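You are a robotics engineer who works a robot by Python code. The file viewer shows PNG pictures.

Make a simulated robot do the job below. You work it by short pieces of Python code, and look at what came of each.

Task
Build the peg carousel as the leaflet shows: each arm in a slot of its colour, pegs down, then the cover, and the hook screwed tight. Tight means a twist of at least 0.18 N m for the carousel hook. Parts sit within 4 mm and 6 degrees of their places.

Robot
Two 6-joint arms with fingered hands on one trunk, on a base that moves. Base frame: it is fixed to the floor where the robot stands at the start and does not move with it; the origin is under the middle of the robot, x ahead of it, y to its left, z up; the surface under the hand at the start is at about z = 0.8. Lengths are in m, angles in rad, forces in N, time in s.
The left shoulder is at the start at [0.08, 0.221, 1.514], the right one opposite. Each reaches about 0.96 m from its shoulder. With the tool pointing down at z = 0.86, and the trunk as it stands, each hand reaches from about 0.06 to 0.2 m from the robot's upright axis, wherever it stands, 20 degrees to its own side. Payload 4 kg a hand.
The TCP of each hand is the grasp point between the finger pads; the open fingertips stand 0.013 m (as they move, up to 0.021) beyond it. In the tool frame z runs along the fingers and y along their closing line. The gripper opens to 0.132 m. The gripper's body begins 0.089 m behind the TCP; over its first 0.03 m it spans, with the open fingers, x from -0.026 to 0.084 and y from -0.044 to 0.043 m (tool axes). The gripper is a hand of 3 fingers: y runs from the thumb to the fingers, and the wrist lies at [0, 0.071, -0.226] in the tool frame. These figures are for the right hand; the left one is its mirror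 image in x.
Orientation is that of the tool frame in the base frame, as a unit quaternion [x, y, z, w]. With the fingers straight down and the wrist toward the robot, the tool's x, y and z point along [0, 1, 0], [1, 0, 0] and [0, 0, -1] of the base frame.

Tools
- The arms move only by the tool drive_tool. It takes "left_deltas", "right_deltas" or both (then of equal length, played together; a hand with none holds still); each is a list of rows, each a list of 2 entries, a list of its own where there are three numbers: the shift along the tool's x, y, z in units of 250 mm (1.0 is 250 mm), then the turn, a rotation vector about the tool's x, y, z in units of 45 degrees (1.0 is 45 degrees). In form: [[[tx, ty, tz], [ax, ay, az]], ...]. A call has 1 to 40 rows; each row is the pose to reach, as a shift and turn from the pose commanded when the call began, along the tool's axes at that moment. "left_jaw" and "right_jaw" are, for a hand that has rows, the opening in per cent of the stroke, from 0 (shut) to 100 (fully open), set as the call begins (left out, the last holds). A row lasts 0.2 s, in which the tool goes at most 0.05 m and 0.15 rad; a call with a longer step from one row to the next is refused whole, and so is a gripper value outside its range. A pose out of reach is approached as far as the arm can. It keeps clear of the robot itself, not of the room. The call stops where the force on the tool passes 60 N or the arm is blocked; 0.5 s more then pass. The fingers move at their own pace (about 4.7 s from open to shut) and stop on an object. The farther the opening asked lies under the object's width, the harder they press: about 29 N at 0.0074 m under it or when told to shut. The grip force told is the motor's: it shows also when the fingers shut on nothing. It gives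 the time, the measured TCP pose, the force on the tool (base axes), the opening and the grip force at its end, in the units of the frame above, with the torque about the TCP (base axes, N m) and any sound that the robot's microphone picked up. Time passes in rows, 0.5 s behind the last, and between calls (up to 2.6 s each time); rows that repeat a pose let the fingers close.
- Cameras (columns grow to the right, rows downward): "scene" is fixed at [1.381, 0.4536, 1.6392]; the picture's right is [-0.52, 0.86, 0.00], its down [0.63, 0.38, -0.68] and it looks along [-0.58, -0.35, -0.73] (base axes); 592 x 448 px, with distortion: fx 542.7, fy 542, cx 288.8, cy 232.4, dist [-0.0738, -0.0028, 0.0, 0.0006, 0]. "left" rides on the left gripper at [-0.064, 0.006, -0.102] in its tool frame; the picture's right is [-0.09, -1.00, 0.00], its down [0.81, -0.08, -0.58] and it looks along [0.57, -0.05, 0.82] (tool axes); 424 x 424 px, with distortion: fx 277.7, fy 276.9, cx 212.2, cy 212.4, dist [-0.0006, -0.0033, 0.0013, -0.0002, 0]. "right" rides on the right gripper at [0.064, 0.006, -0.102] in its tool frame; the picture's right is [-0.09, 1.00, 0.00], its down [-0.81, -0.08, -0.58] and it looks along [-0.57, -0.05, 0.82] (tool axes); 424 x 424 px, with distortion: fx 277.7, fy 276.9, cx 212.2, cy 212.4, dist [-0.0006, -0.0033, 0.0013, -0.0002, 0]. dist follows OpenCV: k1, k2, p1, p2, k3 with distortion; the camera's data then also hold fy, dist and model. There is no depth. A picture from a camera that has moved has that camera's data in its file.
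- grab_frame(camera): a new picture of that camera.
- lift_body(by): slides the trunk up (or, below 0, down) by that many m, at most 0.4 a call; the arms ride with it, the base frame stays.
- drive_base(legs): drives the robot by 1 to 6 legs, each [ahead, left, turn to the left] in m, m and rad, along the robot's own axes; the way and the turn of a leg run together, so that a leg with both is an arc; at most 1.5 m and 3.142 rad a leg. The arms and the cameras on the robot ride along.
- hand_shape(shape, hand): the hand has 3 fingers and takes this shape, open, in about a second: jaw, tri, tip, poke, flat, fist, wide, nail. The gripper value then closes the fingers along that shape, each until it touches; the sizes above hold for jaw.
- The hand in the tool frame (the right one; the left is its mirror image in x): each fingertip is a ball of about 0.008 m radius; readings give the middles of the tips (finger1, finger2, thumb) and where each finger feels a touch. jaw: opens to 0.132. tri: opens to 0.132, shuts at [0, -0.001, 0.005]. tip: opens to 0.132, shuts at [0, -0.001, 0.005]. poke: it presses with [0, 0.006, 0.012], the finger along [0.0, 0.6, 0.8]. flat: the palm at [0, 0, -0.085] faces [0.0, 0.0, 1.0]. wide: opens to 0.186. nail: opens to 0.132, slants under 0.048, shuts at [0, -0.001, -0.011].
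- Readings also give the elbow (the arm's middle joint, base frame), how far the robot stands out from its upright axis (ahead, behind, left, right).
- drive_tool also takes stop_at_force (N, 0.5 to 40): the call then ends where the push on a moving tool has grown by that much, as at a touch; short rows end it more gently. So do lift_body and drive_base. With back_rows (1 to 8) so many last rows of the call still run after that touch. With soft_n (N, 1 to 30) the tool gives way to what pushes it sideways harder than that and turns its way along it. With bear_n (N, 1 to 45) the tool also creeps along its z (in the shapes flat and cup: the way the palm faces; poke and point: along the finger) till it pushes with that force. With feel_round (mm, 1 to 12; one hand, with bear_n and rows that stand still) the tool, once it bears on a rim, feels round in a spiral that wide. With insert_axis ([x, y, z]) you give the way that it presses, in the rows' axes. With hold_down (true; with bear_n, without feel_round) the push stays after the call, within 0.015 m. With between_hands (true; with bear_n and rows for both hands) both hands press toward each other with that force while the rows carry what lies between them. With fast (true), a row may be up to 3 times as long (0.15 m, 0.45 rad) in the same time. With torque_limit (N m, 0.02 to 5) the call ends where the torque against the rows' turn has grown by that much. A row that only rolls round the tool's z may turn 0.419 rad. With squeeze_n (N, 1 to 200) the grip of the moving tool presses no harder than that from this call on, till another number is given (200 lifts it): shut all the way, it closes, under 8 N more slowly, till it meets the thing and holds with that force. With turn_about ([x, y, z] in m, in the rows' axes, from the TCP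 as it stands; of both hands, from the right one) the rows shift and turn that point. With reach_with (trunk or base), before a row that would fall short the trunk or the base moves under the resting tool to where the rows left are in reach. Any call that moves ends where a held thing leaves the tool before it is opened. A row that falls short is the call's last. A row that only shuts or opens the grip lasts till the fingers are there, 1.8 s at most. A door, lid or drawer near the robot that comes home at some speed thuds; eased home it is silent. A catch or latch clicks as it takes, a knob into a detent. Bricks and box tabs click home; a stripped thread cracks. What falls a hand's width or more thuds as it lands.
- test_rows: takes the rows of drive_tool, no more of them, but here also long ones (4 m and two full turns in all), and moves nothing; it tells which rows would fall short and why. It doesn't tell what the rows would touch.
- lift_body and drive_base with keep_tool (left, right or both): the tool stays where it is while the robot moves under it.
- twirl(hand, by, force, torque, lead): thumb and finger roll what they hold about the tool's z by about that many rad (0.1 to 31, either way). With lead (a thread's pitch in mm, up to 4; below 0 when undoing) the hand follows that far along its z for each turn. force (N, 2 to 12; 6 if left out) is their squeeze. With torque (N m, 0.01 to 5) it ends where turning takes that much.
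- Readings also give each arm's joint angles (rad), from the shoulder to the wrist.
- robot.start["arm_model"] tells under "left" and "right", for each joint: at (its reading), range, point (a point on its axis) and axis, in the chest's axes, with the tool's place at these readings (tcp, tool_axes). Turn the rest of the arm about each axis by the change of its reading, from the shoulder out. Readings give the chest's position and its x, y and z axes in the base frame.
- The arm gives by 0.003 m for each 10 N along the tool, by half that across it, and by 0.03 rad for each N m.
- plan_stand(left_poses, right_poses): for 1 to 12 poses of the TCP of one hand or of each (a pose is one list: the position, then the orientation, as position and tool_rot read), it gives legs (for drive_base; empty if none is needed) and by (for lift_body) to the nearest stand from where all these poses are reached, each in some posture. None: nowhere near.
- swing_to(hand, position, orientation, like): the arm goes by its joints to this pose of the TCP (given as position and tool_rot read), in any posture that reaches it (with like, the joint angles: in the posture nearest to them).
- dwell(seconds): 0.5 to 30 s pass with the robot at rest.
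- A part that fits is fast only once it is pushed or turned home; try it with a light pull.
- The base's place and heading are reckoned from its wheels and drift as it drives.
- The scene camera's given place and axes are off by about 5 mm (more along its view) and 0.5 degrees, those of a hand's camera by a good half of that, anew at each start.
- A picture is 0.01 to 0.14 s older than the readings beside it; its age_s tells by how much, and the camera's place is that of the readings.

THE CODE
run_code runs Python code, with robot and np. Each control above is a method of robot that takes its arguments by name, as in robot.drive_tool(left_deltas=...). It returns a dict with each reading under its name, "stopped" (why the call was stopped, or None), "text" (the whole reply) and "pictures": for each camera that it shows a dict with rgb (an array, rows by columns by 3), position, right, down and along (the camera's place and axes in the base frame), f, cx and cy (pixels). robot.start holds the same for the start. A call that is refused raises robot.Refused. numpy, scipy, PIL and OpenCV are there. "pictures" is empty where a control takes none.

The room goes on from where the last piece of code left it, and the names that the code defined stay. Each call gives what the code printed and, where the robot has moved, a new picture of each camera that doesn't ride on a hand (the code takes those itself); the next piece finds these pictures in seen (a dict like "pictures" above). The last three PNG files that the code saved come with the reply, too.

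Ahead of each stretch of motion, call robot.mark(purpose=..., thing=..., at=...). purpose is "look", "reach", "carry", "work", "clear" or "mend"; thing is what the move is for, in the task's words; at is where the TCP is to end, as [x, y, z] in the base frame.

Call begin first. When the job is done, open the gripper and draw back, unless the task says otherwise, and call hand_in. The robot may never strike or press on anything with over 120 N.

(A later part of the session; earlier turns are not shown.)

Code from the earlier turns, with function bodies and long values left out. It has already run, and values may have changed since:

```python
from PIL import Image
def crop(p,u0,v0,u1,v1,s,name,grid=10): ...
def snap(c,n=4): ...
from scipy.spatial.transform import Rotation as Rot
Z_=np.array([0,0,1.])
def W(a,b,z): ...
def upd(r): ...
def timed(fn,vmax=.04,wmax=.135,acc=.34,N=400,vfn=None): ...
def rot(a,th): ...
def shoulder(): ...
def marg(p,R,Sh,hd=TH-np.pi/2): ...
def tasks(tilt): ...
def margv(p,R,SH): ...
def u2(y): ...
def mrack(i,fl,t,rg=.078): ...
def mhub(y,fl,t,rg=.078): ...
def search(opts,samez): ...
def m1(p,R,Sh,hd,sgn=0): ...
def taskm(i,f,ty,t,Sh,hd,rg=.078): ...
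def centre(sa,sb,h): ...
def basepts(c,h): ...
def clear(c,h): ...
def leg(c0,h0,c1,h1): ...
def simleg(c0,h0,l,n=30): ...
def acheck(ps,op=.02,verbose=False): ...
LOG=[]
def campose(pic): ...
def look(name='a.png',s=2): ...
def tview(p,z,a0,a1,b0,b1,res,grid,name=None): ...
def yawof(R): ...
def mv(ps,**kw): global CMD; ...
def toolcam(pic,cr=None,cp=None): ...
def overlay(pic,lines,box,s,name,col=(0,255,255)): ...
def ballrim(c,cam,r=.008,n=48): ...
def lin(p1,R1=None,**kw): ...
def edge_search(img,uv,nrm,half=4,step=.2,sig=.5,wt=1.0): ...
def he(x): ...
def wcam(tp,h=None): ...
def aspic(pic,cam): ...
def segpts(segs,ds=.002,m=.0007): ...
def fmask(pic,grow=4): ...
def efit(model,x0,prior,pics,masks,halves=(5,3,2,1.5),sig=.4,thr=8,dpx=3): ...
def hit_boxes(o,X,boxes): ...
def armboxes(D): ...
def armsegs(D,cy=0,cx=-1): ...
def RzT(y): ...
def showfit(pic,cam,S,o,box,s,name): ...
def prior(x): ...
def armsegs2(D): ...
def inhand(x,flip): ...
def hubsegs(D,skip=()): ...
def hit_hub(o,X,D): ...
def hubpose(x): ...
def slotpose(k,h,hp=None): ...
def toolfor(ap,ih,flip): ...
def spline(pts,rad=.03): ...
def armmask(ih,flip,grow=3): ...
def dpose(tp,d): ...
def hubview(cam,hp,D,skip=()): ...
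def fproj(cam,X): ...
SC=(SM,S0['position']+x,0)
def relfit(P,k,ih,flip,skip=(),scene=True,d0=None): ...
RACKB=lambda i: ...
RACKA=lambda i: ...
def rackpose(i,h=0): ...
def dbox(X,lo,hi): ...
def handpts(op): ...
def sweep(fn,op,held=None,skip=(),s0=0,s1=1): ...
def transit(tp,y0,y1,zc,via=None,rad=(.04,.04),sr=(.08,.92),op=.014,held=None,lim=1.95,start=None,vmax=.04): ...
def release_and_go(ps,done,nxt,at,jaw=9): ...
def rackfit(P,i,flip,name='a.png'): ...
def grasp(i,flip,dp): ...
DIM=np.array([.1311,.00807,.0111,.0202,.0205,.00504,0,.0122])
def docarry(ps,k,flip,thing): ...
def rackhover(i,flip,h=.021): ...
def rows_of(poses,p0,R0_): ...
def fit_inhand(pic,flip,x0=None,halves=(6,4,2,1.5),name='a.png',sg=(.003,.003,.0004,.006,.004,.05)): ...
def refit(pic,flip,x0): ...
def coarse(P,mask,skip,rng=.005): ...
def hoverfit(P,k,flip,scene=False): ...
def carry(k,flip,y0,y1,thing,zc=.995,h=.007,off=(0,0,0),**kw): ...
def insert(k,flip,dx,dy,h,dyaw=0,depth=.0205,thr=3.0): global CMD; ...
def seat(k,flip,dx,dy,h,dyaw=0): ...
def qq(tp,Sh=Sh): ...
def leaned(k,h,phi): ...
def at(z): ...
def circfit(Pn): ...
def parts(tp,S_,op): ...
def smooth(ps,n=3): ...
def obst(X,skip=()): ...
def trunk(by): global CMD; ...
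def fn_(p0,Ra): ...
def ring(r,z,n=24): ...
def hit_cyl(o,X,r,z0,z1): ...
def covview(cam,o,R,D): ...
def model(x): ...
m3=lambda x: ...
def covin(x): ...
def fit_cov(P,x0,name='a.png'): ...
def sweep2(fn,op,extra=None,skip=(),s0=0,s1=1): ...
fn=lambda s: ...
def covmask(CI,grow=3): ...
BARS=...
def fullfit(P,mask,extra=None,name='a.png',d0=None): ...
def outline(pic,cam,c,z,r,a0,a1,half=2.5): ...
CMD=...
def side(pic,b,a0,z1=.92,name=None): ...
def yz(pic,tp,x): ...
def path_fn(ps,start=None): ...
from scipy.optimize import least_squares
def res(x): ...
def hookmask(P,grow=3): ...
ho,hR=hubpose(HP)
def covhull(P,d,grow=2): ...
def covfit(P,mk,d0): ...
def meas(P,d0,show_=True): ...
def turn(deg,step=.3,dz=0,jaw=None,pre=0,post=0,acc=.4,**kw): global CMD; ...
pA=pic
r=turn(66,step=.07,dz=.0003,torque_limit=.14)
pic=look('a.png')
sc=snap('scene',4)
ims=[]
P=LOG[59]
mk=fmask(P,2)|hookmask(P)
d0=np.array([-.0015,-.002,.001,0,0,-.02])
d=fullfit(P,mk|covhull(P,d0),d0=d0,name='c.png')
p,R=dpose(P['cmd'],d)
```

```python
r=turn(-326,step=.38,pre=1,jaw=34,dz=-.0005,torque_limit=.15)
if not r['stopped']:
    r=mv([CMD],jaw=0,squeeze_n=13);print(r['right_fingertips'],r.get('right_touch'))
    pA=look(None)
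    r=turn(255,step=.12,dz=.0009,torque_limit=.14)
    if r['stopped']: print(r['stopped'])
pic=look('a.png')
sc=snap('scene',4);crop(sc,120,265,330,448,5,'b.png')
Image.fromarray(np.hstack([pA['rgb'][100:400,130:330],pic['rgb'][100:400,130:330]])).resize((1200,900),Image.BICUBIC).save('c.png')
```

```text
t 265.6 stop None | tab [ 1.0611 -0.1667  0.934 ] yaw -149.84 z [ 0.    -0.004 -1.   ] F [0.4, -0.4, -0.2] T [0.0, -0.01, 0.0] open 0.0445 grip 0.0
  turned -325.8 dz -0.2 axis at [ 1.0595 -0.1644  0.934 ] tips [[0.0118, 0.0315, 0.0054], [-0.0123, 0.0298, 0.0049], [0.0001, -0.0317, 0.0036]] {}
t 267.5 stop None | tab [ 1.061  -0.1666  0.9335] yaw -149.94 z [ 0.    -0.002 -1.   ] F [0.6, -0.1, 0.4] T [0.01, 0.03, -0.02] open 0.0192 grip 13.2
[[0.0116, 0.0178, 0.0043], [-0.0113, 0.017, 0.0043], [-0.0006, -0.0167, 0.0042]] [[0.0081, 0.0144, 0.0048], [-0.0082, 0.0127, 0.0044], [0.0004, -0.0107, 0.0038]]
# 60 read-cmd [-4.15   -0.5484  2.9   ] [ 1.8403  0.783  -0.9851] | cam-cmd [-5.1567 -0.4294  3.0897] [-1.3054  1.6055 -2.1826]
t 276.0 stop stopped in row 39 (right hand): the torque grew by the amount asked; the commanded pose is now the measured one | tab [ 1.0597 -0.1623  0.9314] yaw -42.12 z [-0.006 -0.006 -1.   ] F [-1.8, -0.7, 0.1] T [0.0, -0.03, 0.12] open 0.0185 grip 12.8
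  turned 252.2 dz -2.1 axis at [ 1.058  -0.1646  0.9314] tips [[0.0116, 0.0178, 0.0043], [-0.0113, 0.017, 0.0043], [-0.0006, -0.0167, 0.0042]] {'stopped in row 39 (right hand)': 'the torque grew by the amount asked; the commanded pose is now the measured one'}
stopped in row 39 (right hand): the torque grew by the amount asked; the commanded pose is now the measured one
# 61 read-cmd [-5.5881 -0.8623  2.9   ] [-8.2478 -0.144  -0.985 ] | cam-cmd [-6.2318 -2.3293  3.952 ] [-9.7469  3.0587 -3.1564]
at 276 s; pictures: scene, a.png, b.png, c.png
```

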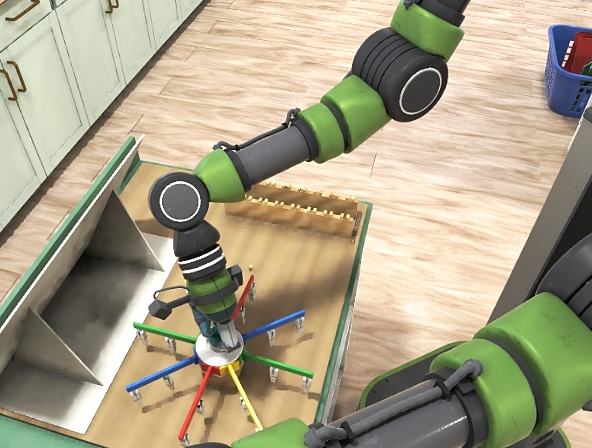

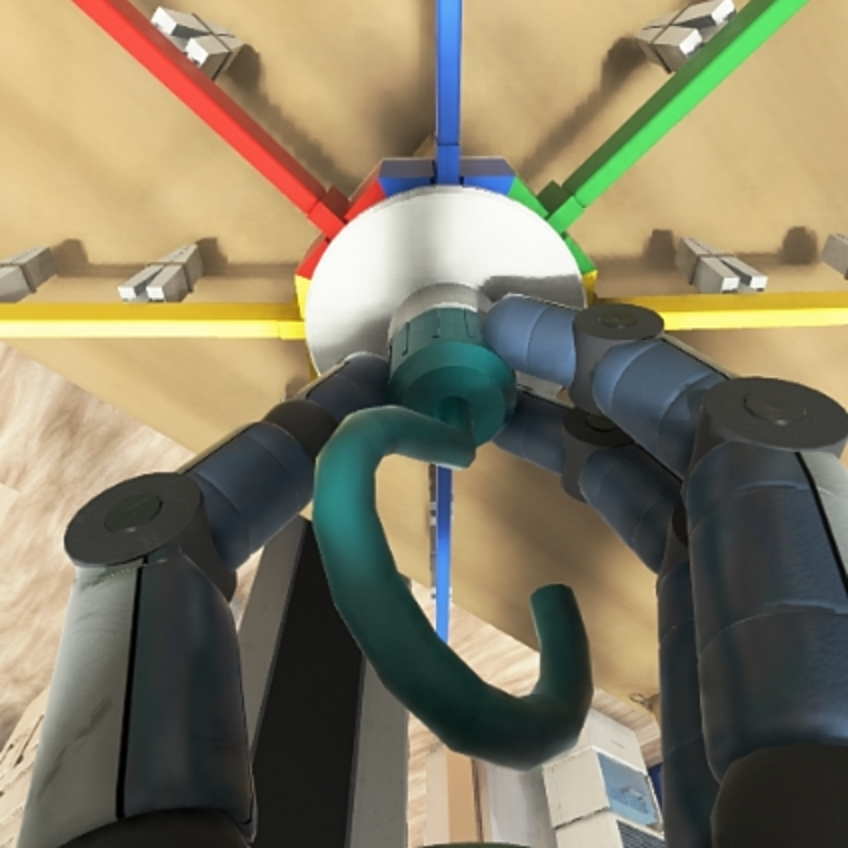

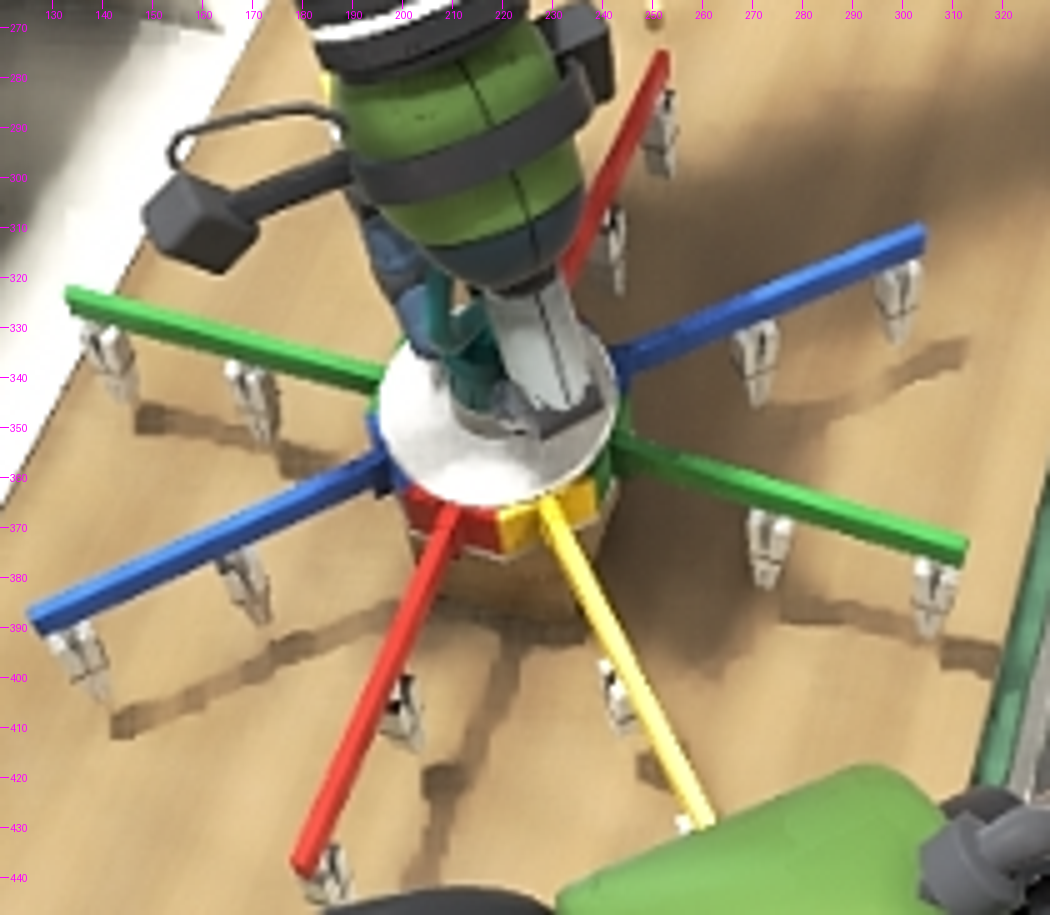

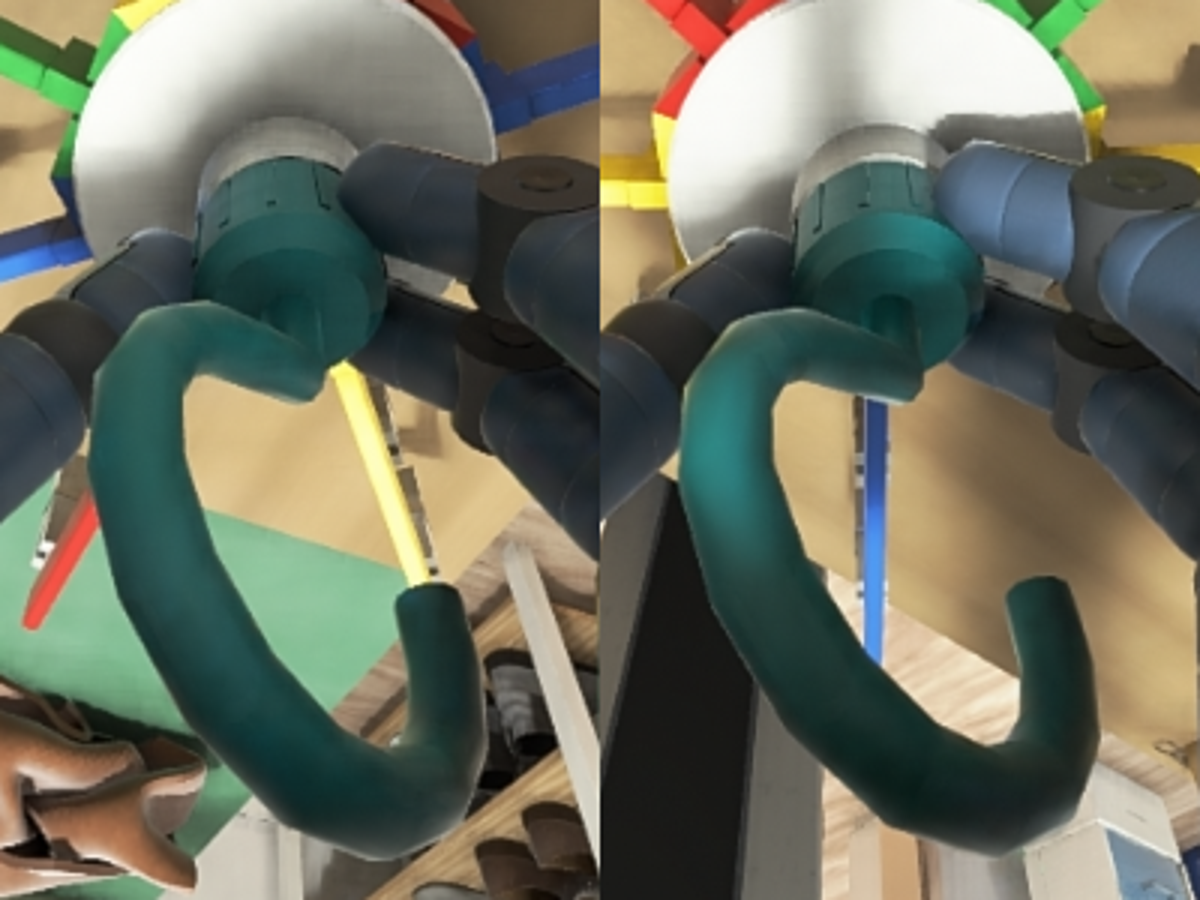

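```python
pA=pic
r=turn(45,step=.035,pre=1,jaw=0,squeeze_n=22,torque_limit=.14)
print(r['text'][-600:])
pic=look('a.png')
sc=snap('scene',4);crop(sc,120,265,330,448,5,'b.png')
Image.fromarray(np.hstack([pA['rgb'][100:400,130:330],pic['rgb'][100:400,130:330]])).resize((1200,900),Image.BICUBIC).save('c.png')
```

```text
t 279.9 stop stopped in row 10 (right hand): the torque grew by the amount asked; the commanded pose is now the measured one | tab [ 1.06   -0.1622  0.932 ] yaw -55.36 z [-0.008 -0.004 -1.   ] F [0.3, 0.3, 0.1] T [-0.03, 0.03, 0.25] open 0.0193 grip 22.3
  turned 13.2 dz 0.6 axis at [ 1.0578 -0.164   0.932 ] tips [[0.0116, 0.0171, 0.004], [-0.0113, 0.017, 0.0043], [0.0, -0.0167, 0.0027]] {'stopped in row 10 (right hand)': 'the torque grew by the amount asked; the commanded pose is now the measured one'}
[-0.0091, 0.0126, 0.0048], [-0.0006, -0.0113, 0.0037]]
right_joint angles: [-0.058, 0.316, 0.0, 1.133, 0.696, -1.37, 1.618]
right_elbow: [0.7267, 0.2529, 1.237]
right joints allow a turn about the tool's z of: [1.047, -4.887]
trunk travel left (down, up): [-0.836, 0.004]
robot x, y, heading: [0.6486, 0.557, -0.578]
stands out: [0.807, 0.29, 0.293, 0.296]
chest position: [0.6543, 0.5559, 1.5842]
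chest axes: [[0.8363, -0.5483, -0.0034], [0.5483, 0.8363, -0.0003], [0.003, -0.0016, 1.0]]
stopped in row 10 (right hand): the torque grew by the amount asked; the commanded pose is now the measured one
# 62 read-cmd [-5.8007 -0.27    2.9   ] [-8.8782 -1.0753 -0.9892] | cam-cmd [-5.8333 -1.6325  2.3428] [-7.7215  1.7903 -1.88  ]
at 280 s; pictures: scene, a.png, b.png, c.png
```

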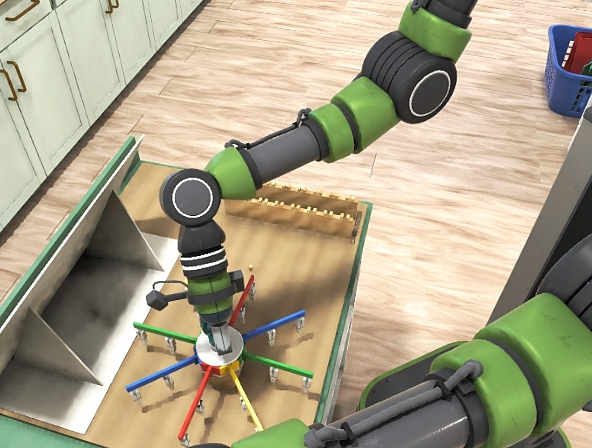

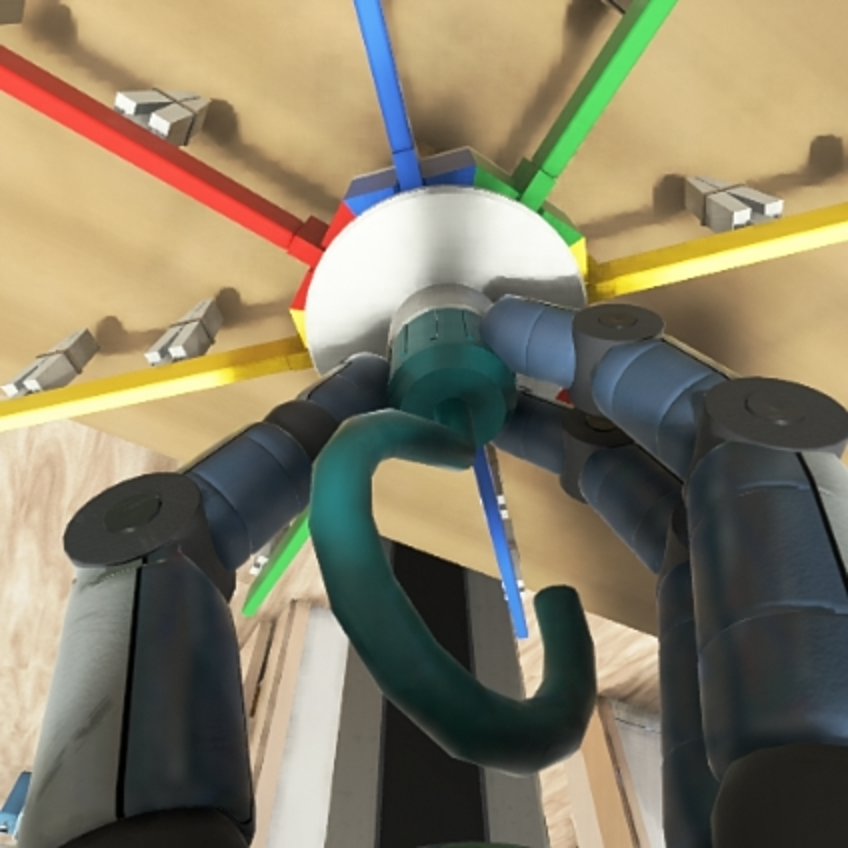

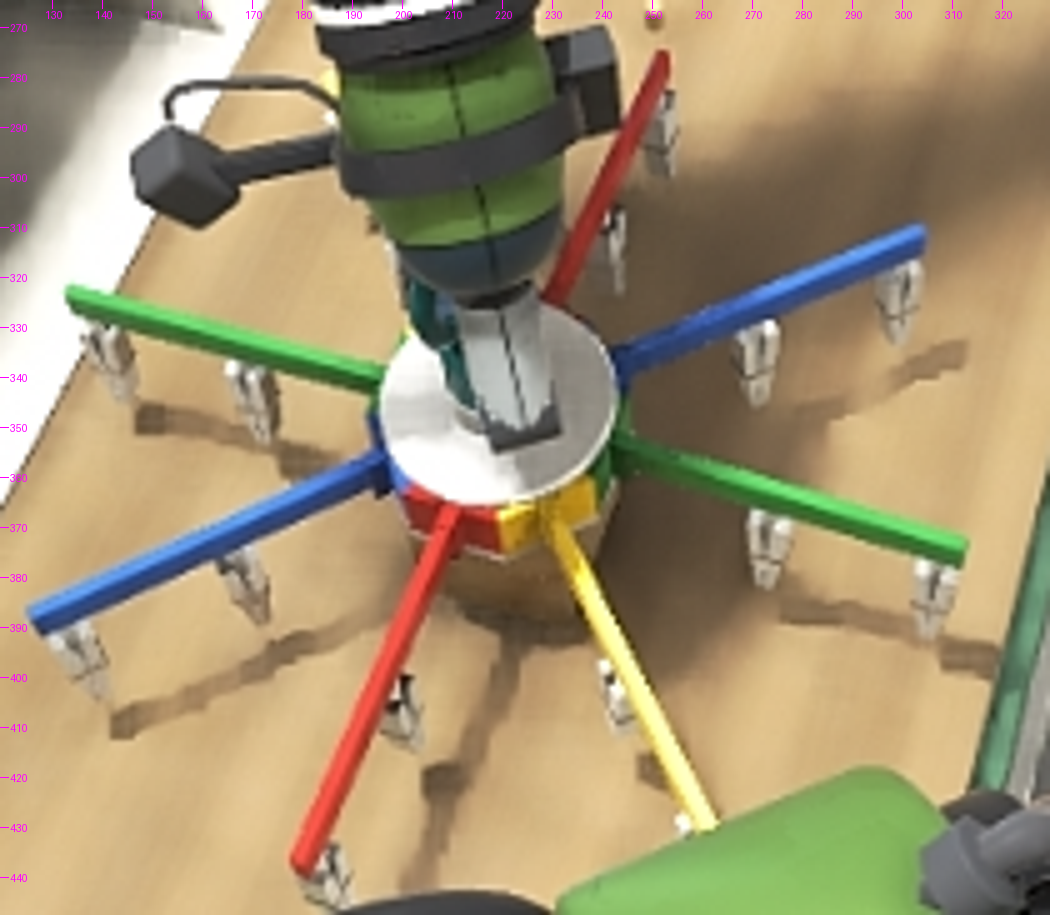

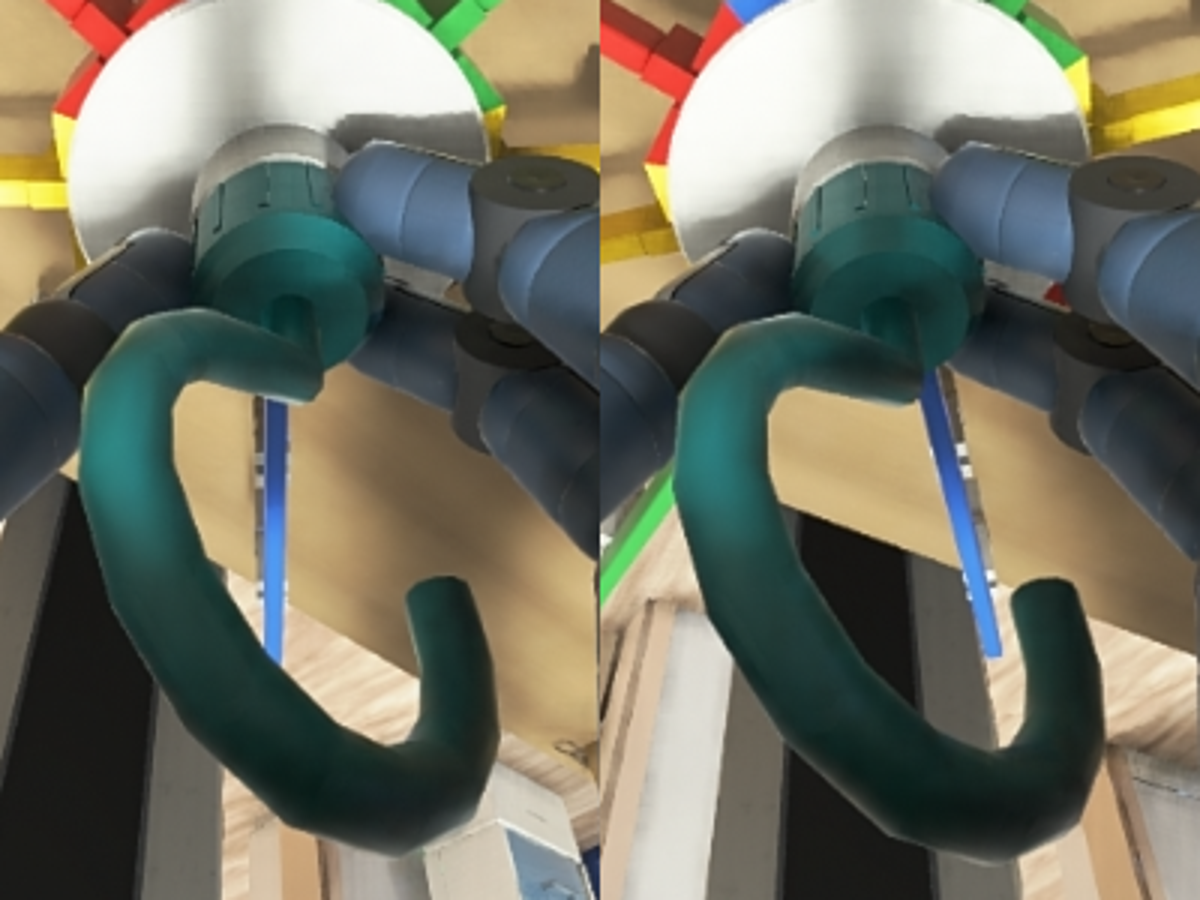

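```python
Ts=[r['right_torque'][2]]
for i in range(3):
    rr=upd(robot.dwell(seconds=.5));Ts.append(rr['right_torque'][2])
print(Ts,np.mean(Ts),{k:v for k,v in rr.items() if 'mean' in k or 'sound' in k})
P=pic;mk=fmask(P,2)|hookmask(P);d0=np.array([-.0025,-.002,.001,0,0,-.03])
d=fullfit(P,mk|covhull(P,d0),d0=d0,name='c.png')
p,R=dpose(P['cmd'],d);print('bolt top in tool',R.T@(ho+hR[:,2]*.0283-p)*1e3,'read yaw',yawof(P['read'][1]),'fit',yawof(R))
Sh,hd=shoulder()
for z in (.93,.96,1.,1.04,1.07):
    print(z,qq((np.r_[CMD[0][:2],z],CMD[1]),Sh))
```

```text
[0.25, 0.19, 0.22, 0.21] 0.2175 {'left_mean force': [0.39, 0.46, -0.48], 'right_mean force': [0.57, 0.1, -0.08]}
fit pts [369] med px 0.169
dpose [ -1.8814  -2.5578   0.8195  -1.6251  -3.917  -27.4671] [0.1247 0.1203 0.2321 3.1024 2.7164 1.6903] 
arms pitch [ -98.6453  -42.6722 -147.3418  -38.6947  -25.      -40.3245  -36.6989  -23.0016] 
arms yaw [ 20.4587  -3.7835  27.8593  -3.9404  -0.       1.8154   1.0736 -20.6342]
bolt top in tool [0.0571 2.1571 4.8828] read yaw -55.36167914819679 fit -53.844507597890896
0.93 (array([-0.06,  0.34,  0.  ,  1.09,  0.71, -1.36,  1.61]), np.float64(0.652), np.float64(0.125))
0.96 (array([-0.06,  0.32,  0.  ,  1.21,  0.69, -1.43,  1.67]), np.float64(0.633), np.float64(0.127))
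1.0 (array([-0.06,  0.3 ,  0.  ,  1.34,  0.69, -1.52,  1.75]), np.float64(0.609), np.float64(0.13))
1.04 (array([-0.06,  0.31,  0.  ,  1.46,  0.69, -1.61,  1.82]), np.float64(0.586), np.float64(0.143))
1.07 (array([-0.06,  0.32,  0.  ,  1.53,  0.69, -1.68,  1.87]), np.float64(0.57), np.float64(0.158))
at 281 s; pictures: scene, c.png
```

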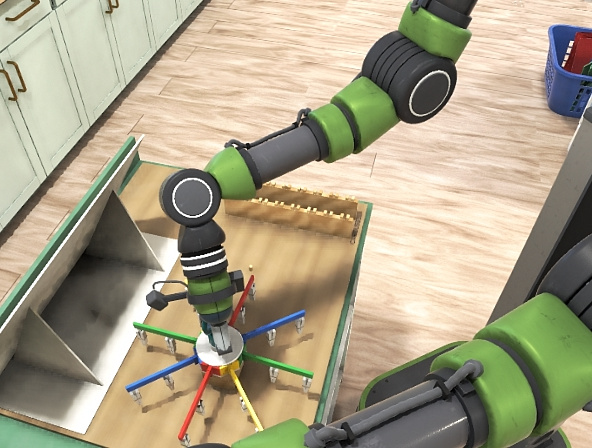

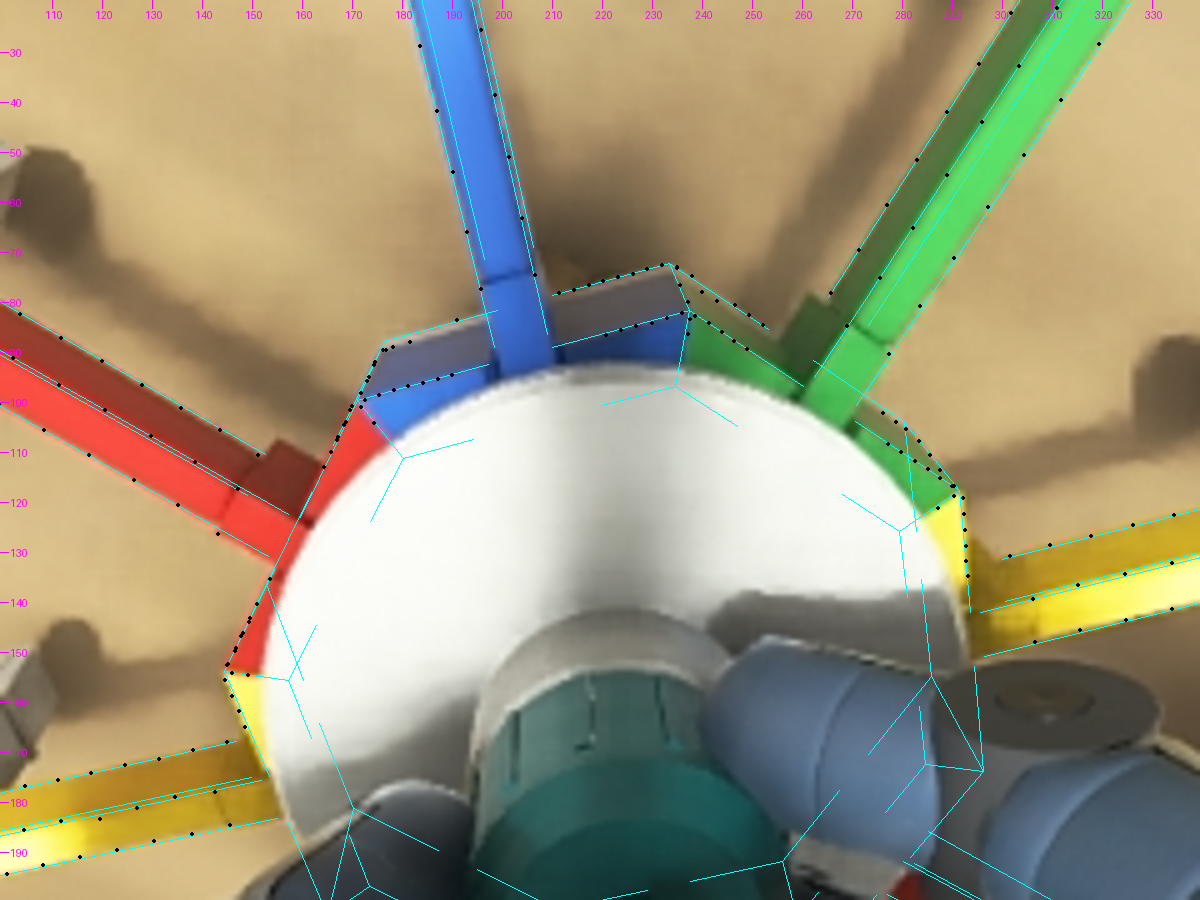

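```python
pA=pic
r=turn(6,step=.025,torque_limit=.11)
print([l for l in r['text'].split('\n') if 'sound' in l or 'hear' in l or 'crack' in l])
rr=upd(robot.dwell(seconds=.5));print(rr['right_torque'])
pic=look(None)
Image.fromarray(np.hstack([pA['rgb'][60:400,130:330],pic['rgb'][60:400,130:330]])).resize((1200,1020),Image.BICUBIC).save('c.png')
```

```text
t 283.4 stop None | tab [ 1.0603 -0.1624  0.9318] yaw -61.13 z [-0.006 -0.008 -1.   ] F [-2.7, -1.6, 3.6] T [-0.01, -0.01, 0.36] open 0.019 grip 21.8
  turned 5.8 dz -0.3 axis at [ 1.0579 -0.1639  0.9318] tips [[0.0116, 0.0171, 0.004], [-0.0113, 0.017, 0.0043], [0.0, -0.0167, 0.0027]] {}
[]
[-0.03, -0.02, 0.28]
# 63 read-cmd [-5.6155 -0.2383  2.7   ] [-9.2259  3.8515 -5.0589] | cam-cmd [-6.1954 -1.9084  2.3446] [-8.5616  4.8591 -7.8309]
at 284 s; pictures: scene, c.png
```

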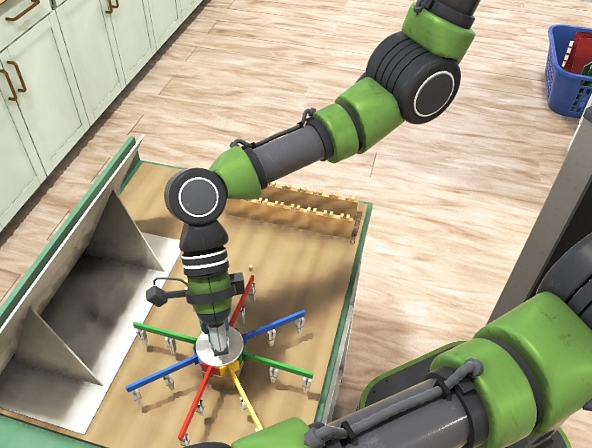

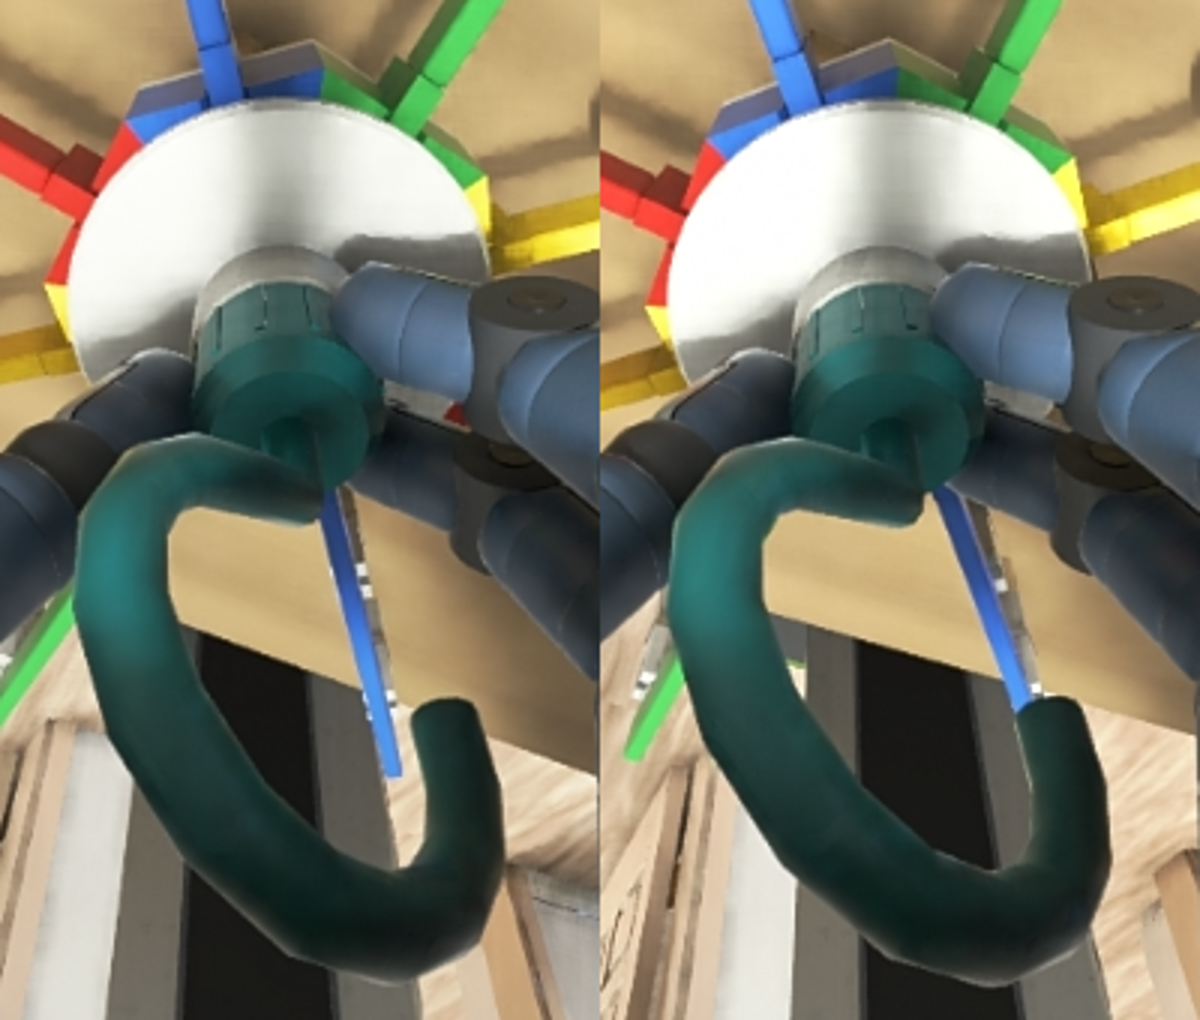

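```python
p0,R0=CMD
pe=p0+W(0,.03,0);pe[2]=1.12
sp=spline([p0,np.r_[p0[:2],1.07],pe],.03)
ps=timed(lambda s:(sp(s),R0),vmax=.04)
print(acheck(ps,.07))
robot.mark(purpose='clear',thing='hook',at=pe.tolist())
r=mv([CMD],jaw=52)
if r['right_opening']>.06:
    r=mv(ps)
pic=look('a.png')
sc=snap('scene',6);crop(sc,120,255,330,448,5,'b.png')
```

```text
{'n': 7, 'board': 0.123, 'margin': 0.28, 'D': 0.638, 'dq': 0.12, 'q': array([-0.11,  0.28,  0.  ,  1.74,  0.66, -1.72,  2.1 ])}
t 285.3 stop None | tab [ 1.0614 -0.1632  0.9308] yaw -61.64 z [-0.004 -0.005 -1.   ] F [-0.2, -0.4, 0.6] T [0.03, 0.01, 0.03] open 0.0678 grip 0.0
t 287.4 stop None | tab [ 1.0635 -0.1325  1.1213] yaw -61.64 z [-0.004 -0.005 -1.   ] F [1.1, -0.4, 0.1] T [-0.01, 0.0, 0.03] open 0.0675 grip 0.1
# 64 read-cmd [-2.4991 -0.3295  1.3   ] [-5.5373  2.3116  3.8637] | cam-cmd [-3.3382  1.1046  1.7875] [-10.0894   5.6      1.2928]
at 287 s; pictures: scene, a.png, b.png
```

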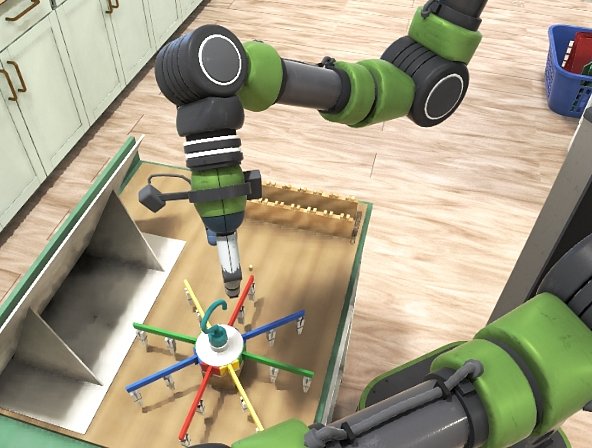

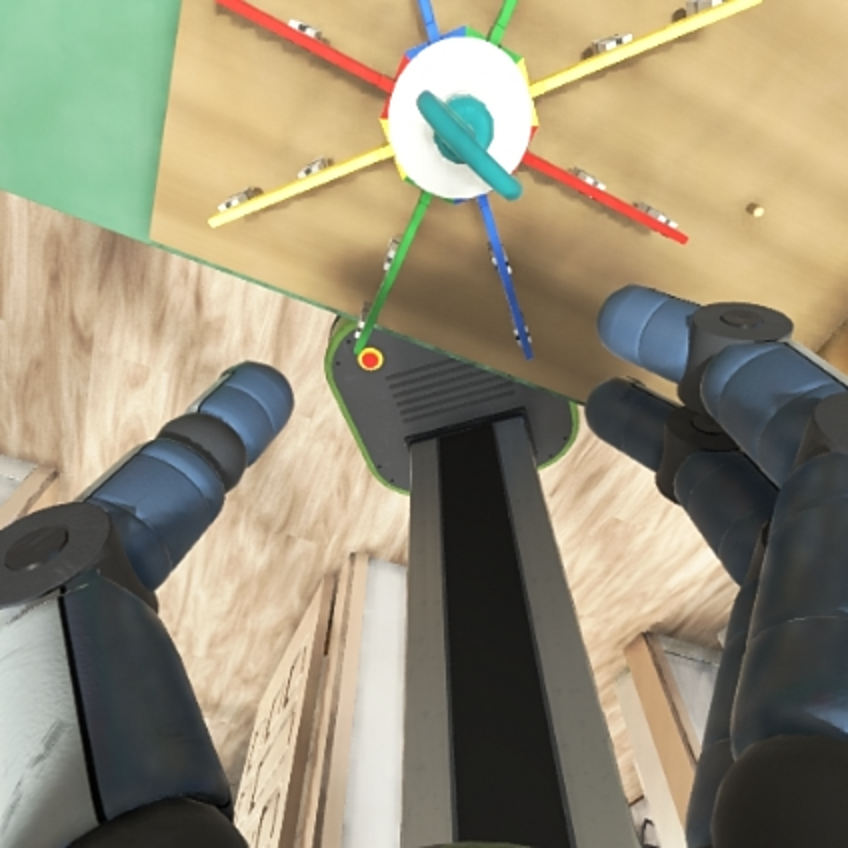

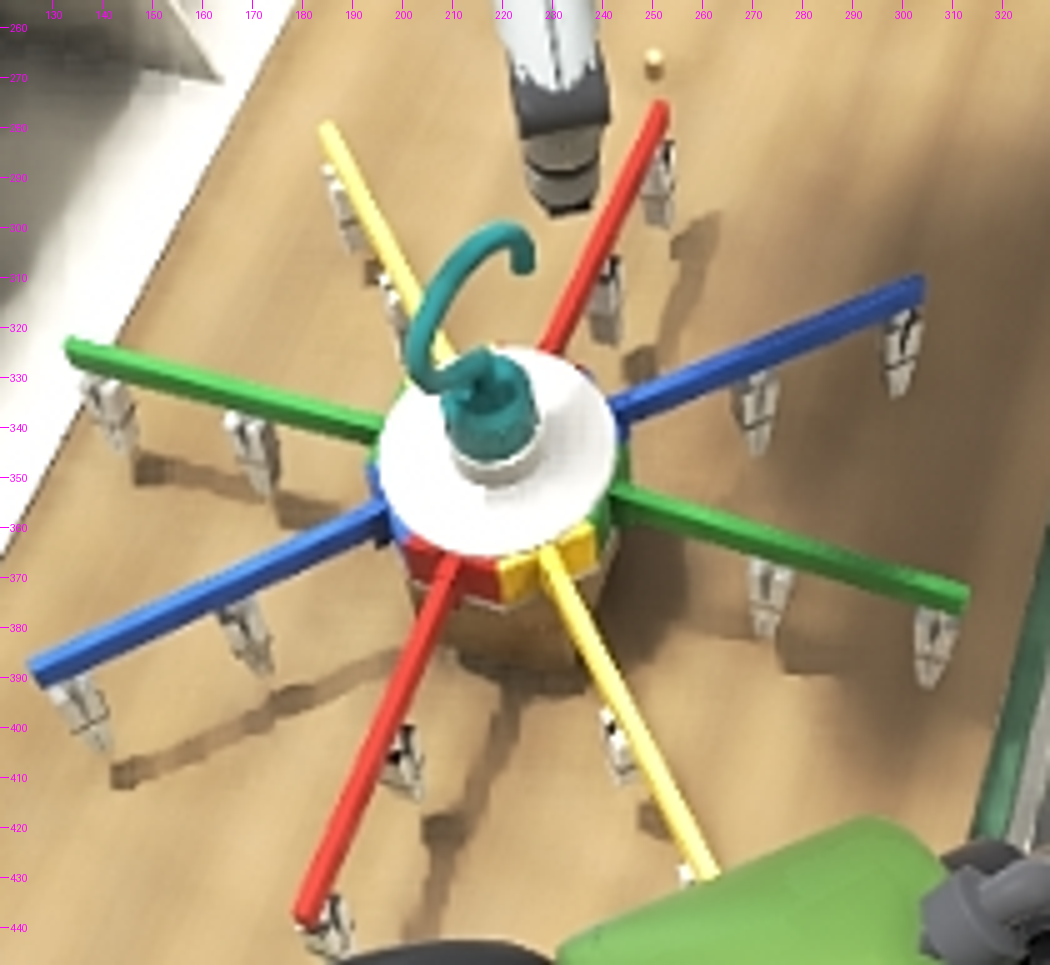

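```python
tips_sc={'red_near':(251.6,274.8),'blue_r':(303.6,311.2),'green_r':(313,373.5),'red_far':(180,438),'blue_l':(125.6,387.8),'green_l':(132.6,323.3),'yellow_near':(184.4,279)}
cS=aspic(sc,SC[:2]) if False else None
for nm,uv in tips_sc.items():
    best=None
    for k in range(8):
        o,R=slotpose(k,0);Q=rot(Z_,np.radians(-1.4));o=ho+Q@(o-ho);R=Q@R
        f=lambda x:fproj(SC,o+R@Rot.from_rotvec([0,x[0],x[1]]).as_matrix()@[-.130,0,0])[0]-uv
        e=np.linalg.norm(f([0,0]))
        if best is None or e<best[0]:
            s=least_squares(lambda x:np.r_[f(x)/.5,x[1]/.01],[0,0]);best=(e,k,np.degrees(s.x).round(1),f(s.x).round(1))
    print(nm,best)
print(BARS.reshape(-1,3).min(0),BARS.reshape(-1,3).max(0),DIM)
lp=snap('left',3);Image.fromarray(lp['rgb']).resize((848,848),Image.BICUBIC).save('a.png')
s0=robot.start['pictures']['scene']['rgb'];Image.fromarray(np.hstack([s0,sc['rgb']])).save('b.png')
```

```text
red_near (np.float64(2.3538684205784435), 4, array([-2.8, -0. ]), array([-0.,  0.]))
blue_r (np.float64(3.8588104522905637), 3, array([-4.9,  0.2]), array([0.1, 0. ]))
green_r (np.float64(2.8267283155315552), 2, array([-3.9, -0. ]), array([0.1, 0. ]))
red_far (np.float64(2.3626847773896715), 0, array([-3.3,  0.2]), array([-0.1,  0.1]))
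blue_l (np.float64(1.3243499471070825), 7, array([-1.8, -0.1]), array([-0.3,  0.2]))
green_l (np.float64(2.2401387633249397), 6, array([-2.7, -0.1]), array([-0.,  0.]))
yellow_near (np.float64(1.4063870881498302), 5, array([-1.7, -0.1]), array([-0.,  0.]))
[-0.1311 -0.0025 -0.0122] [-0.016   0.0025  0.    ] [0.1311 0.0081 0.0111 0.0202 0.0205 0.005  0.     0.0122]
at 287 s; pictures: a.png, b.png
```

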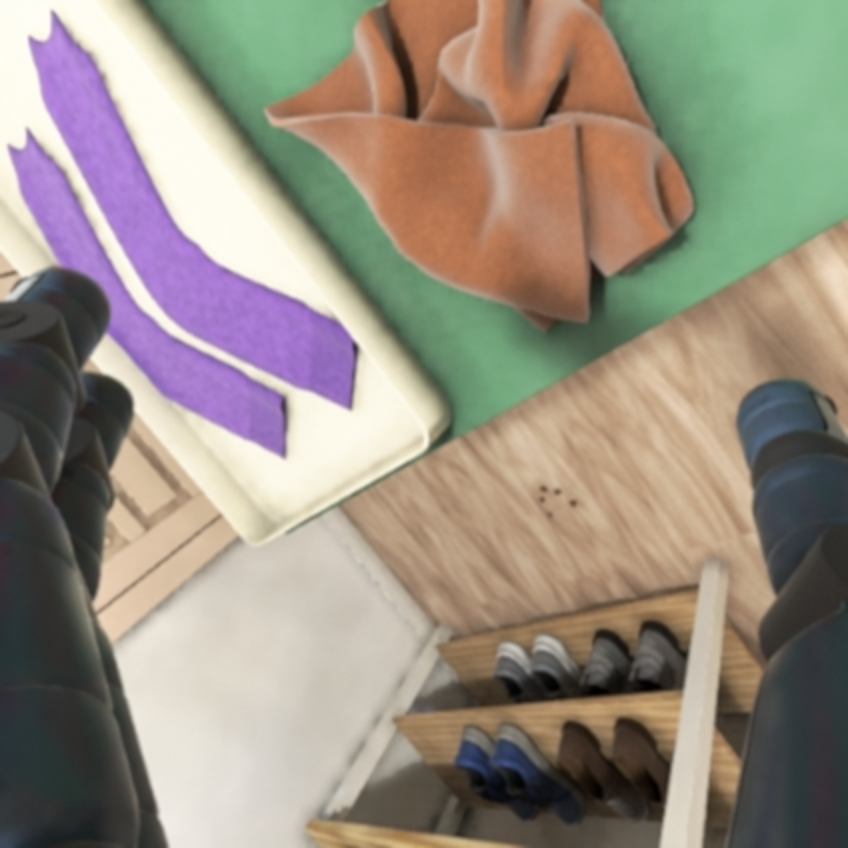

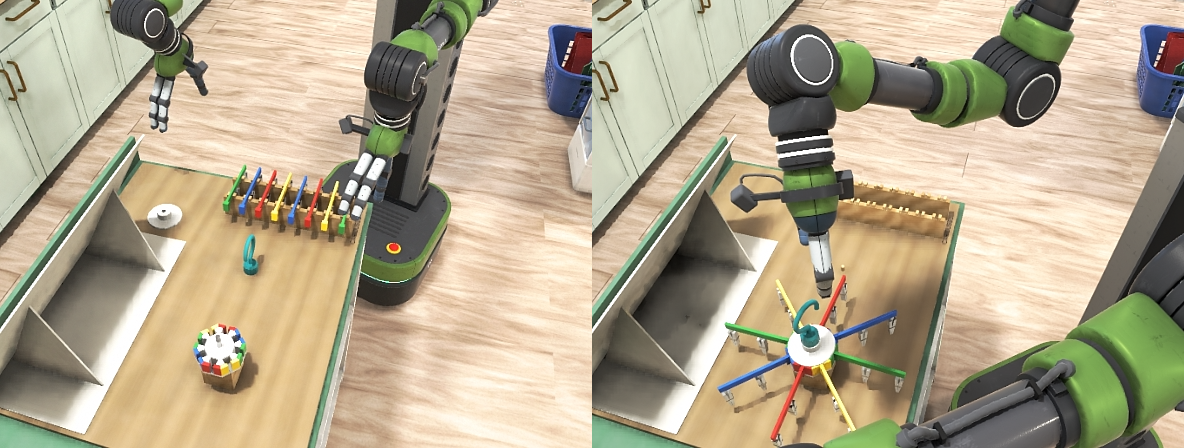

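Request:
hand_in()

```text
Handed in.
```

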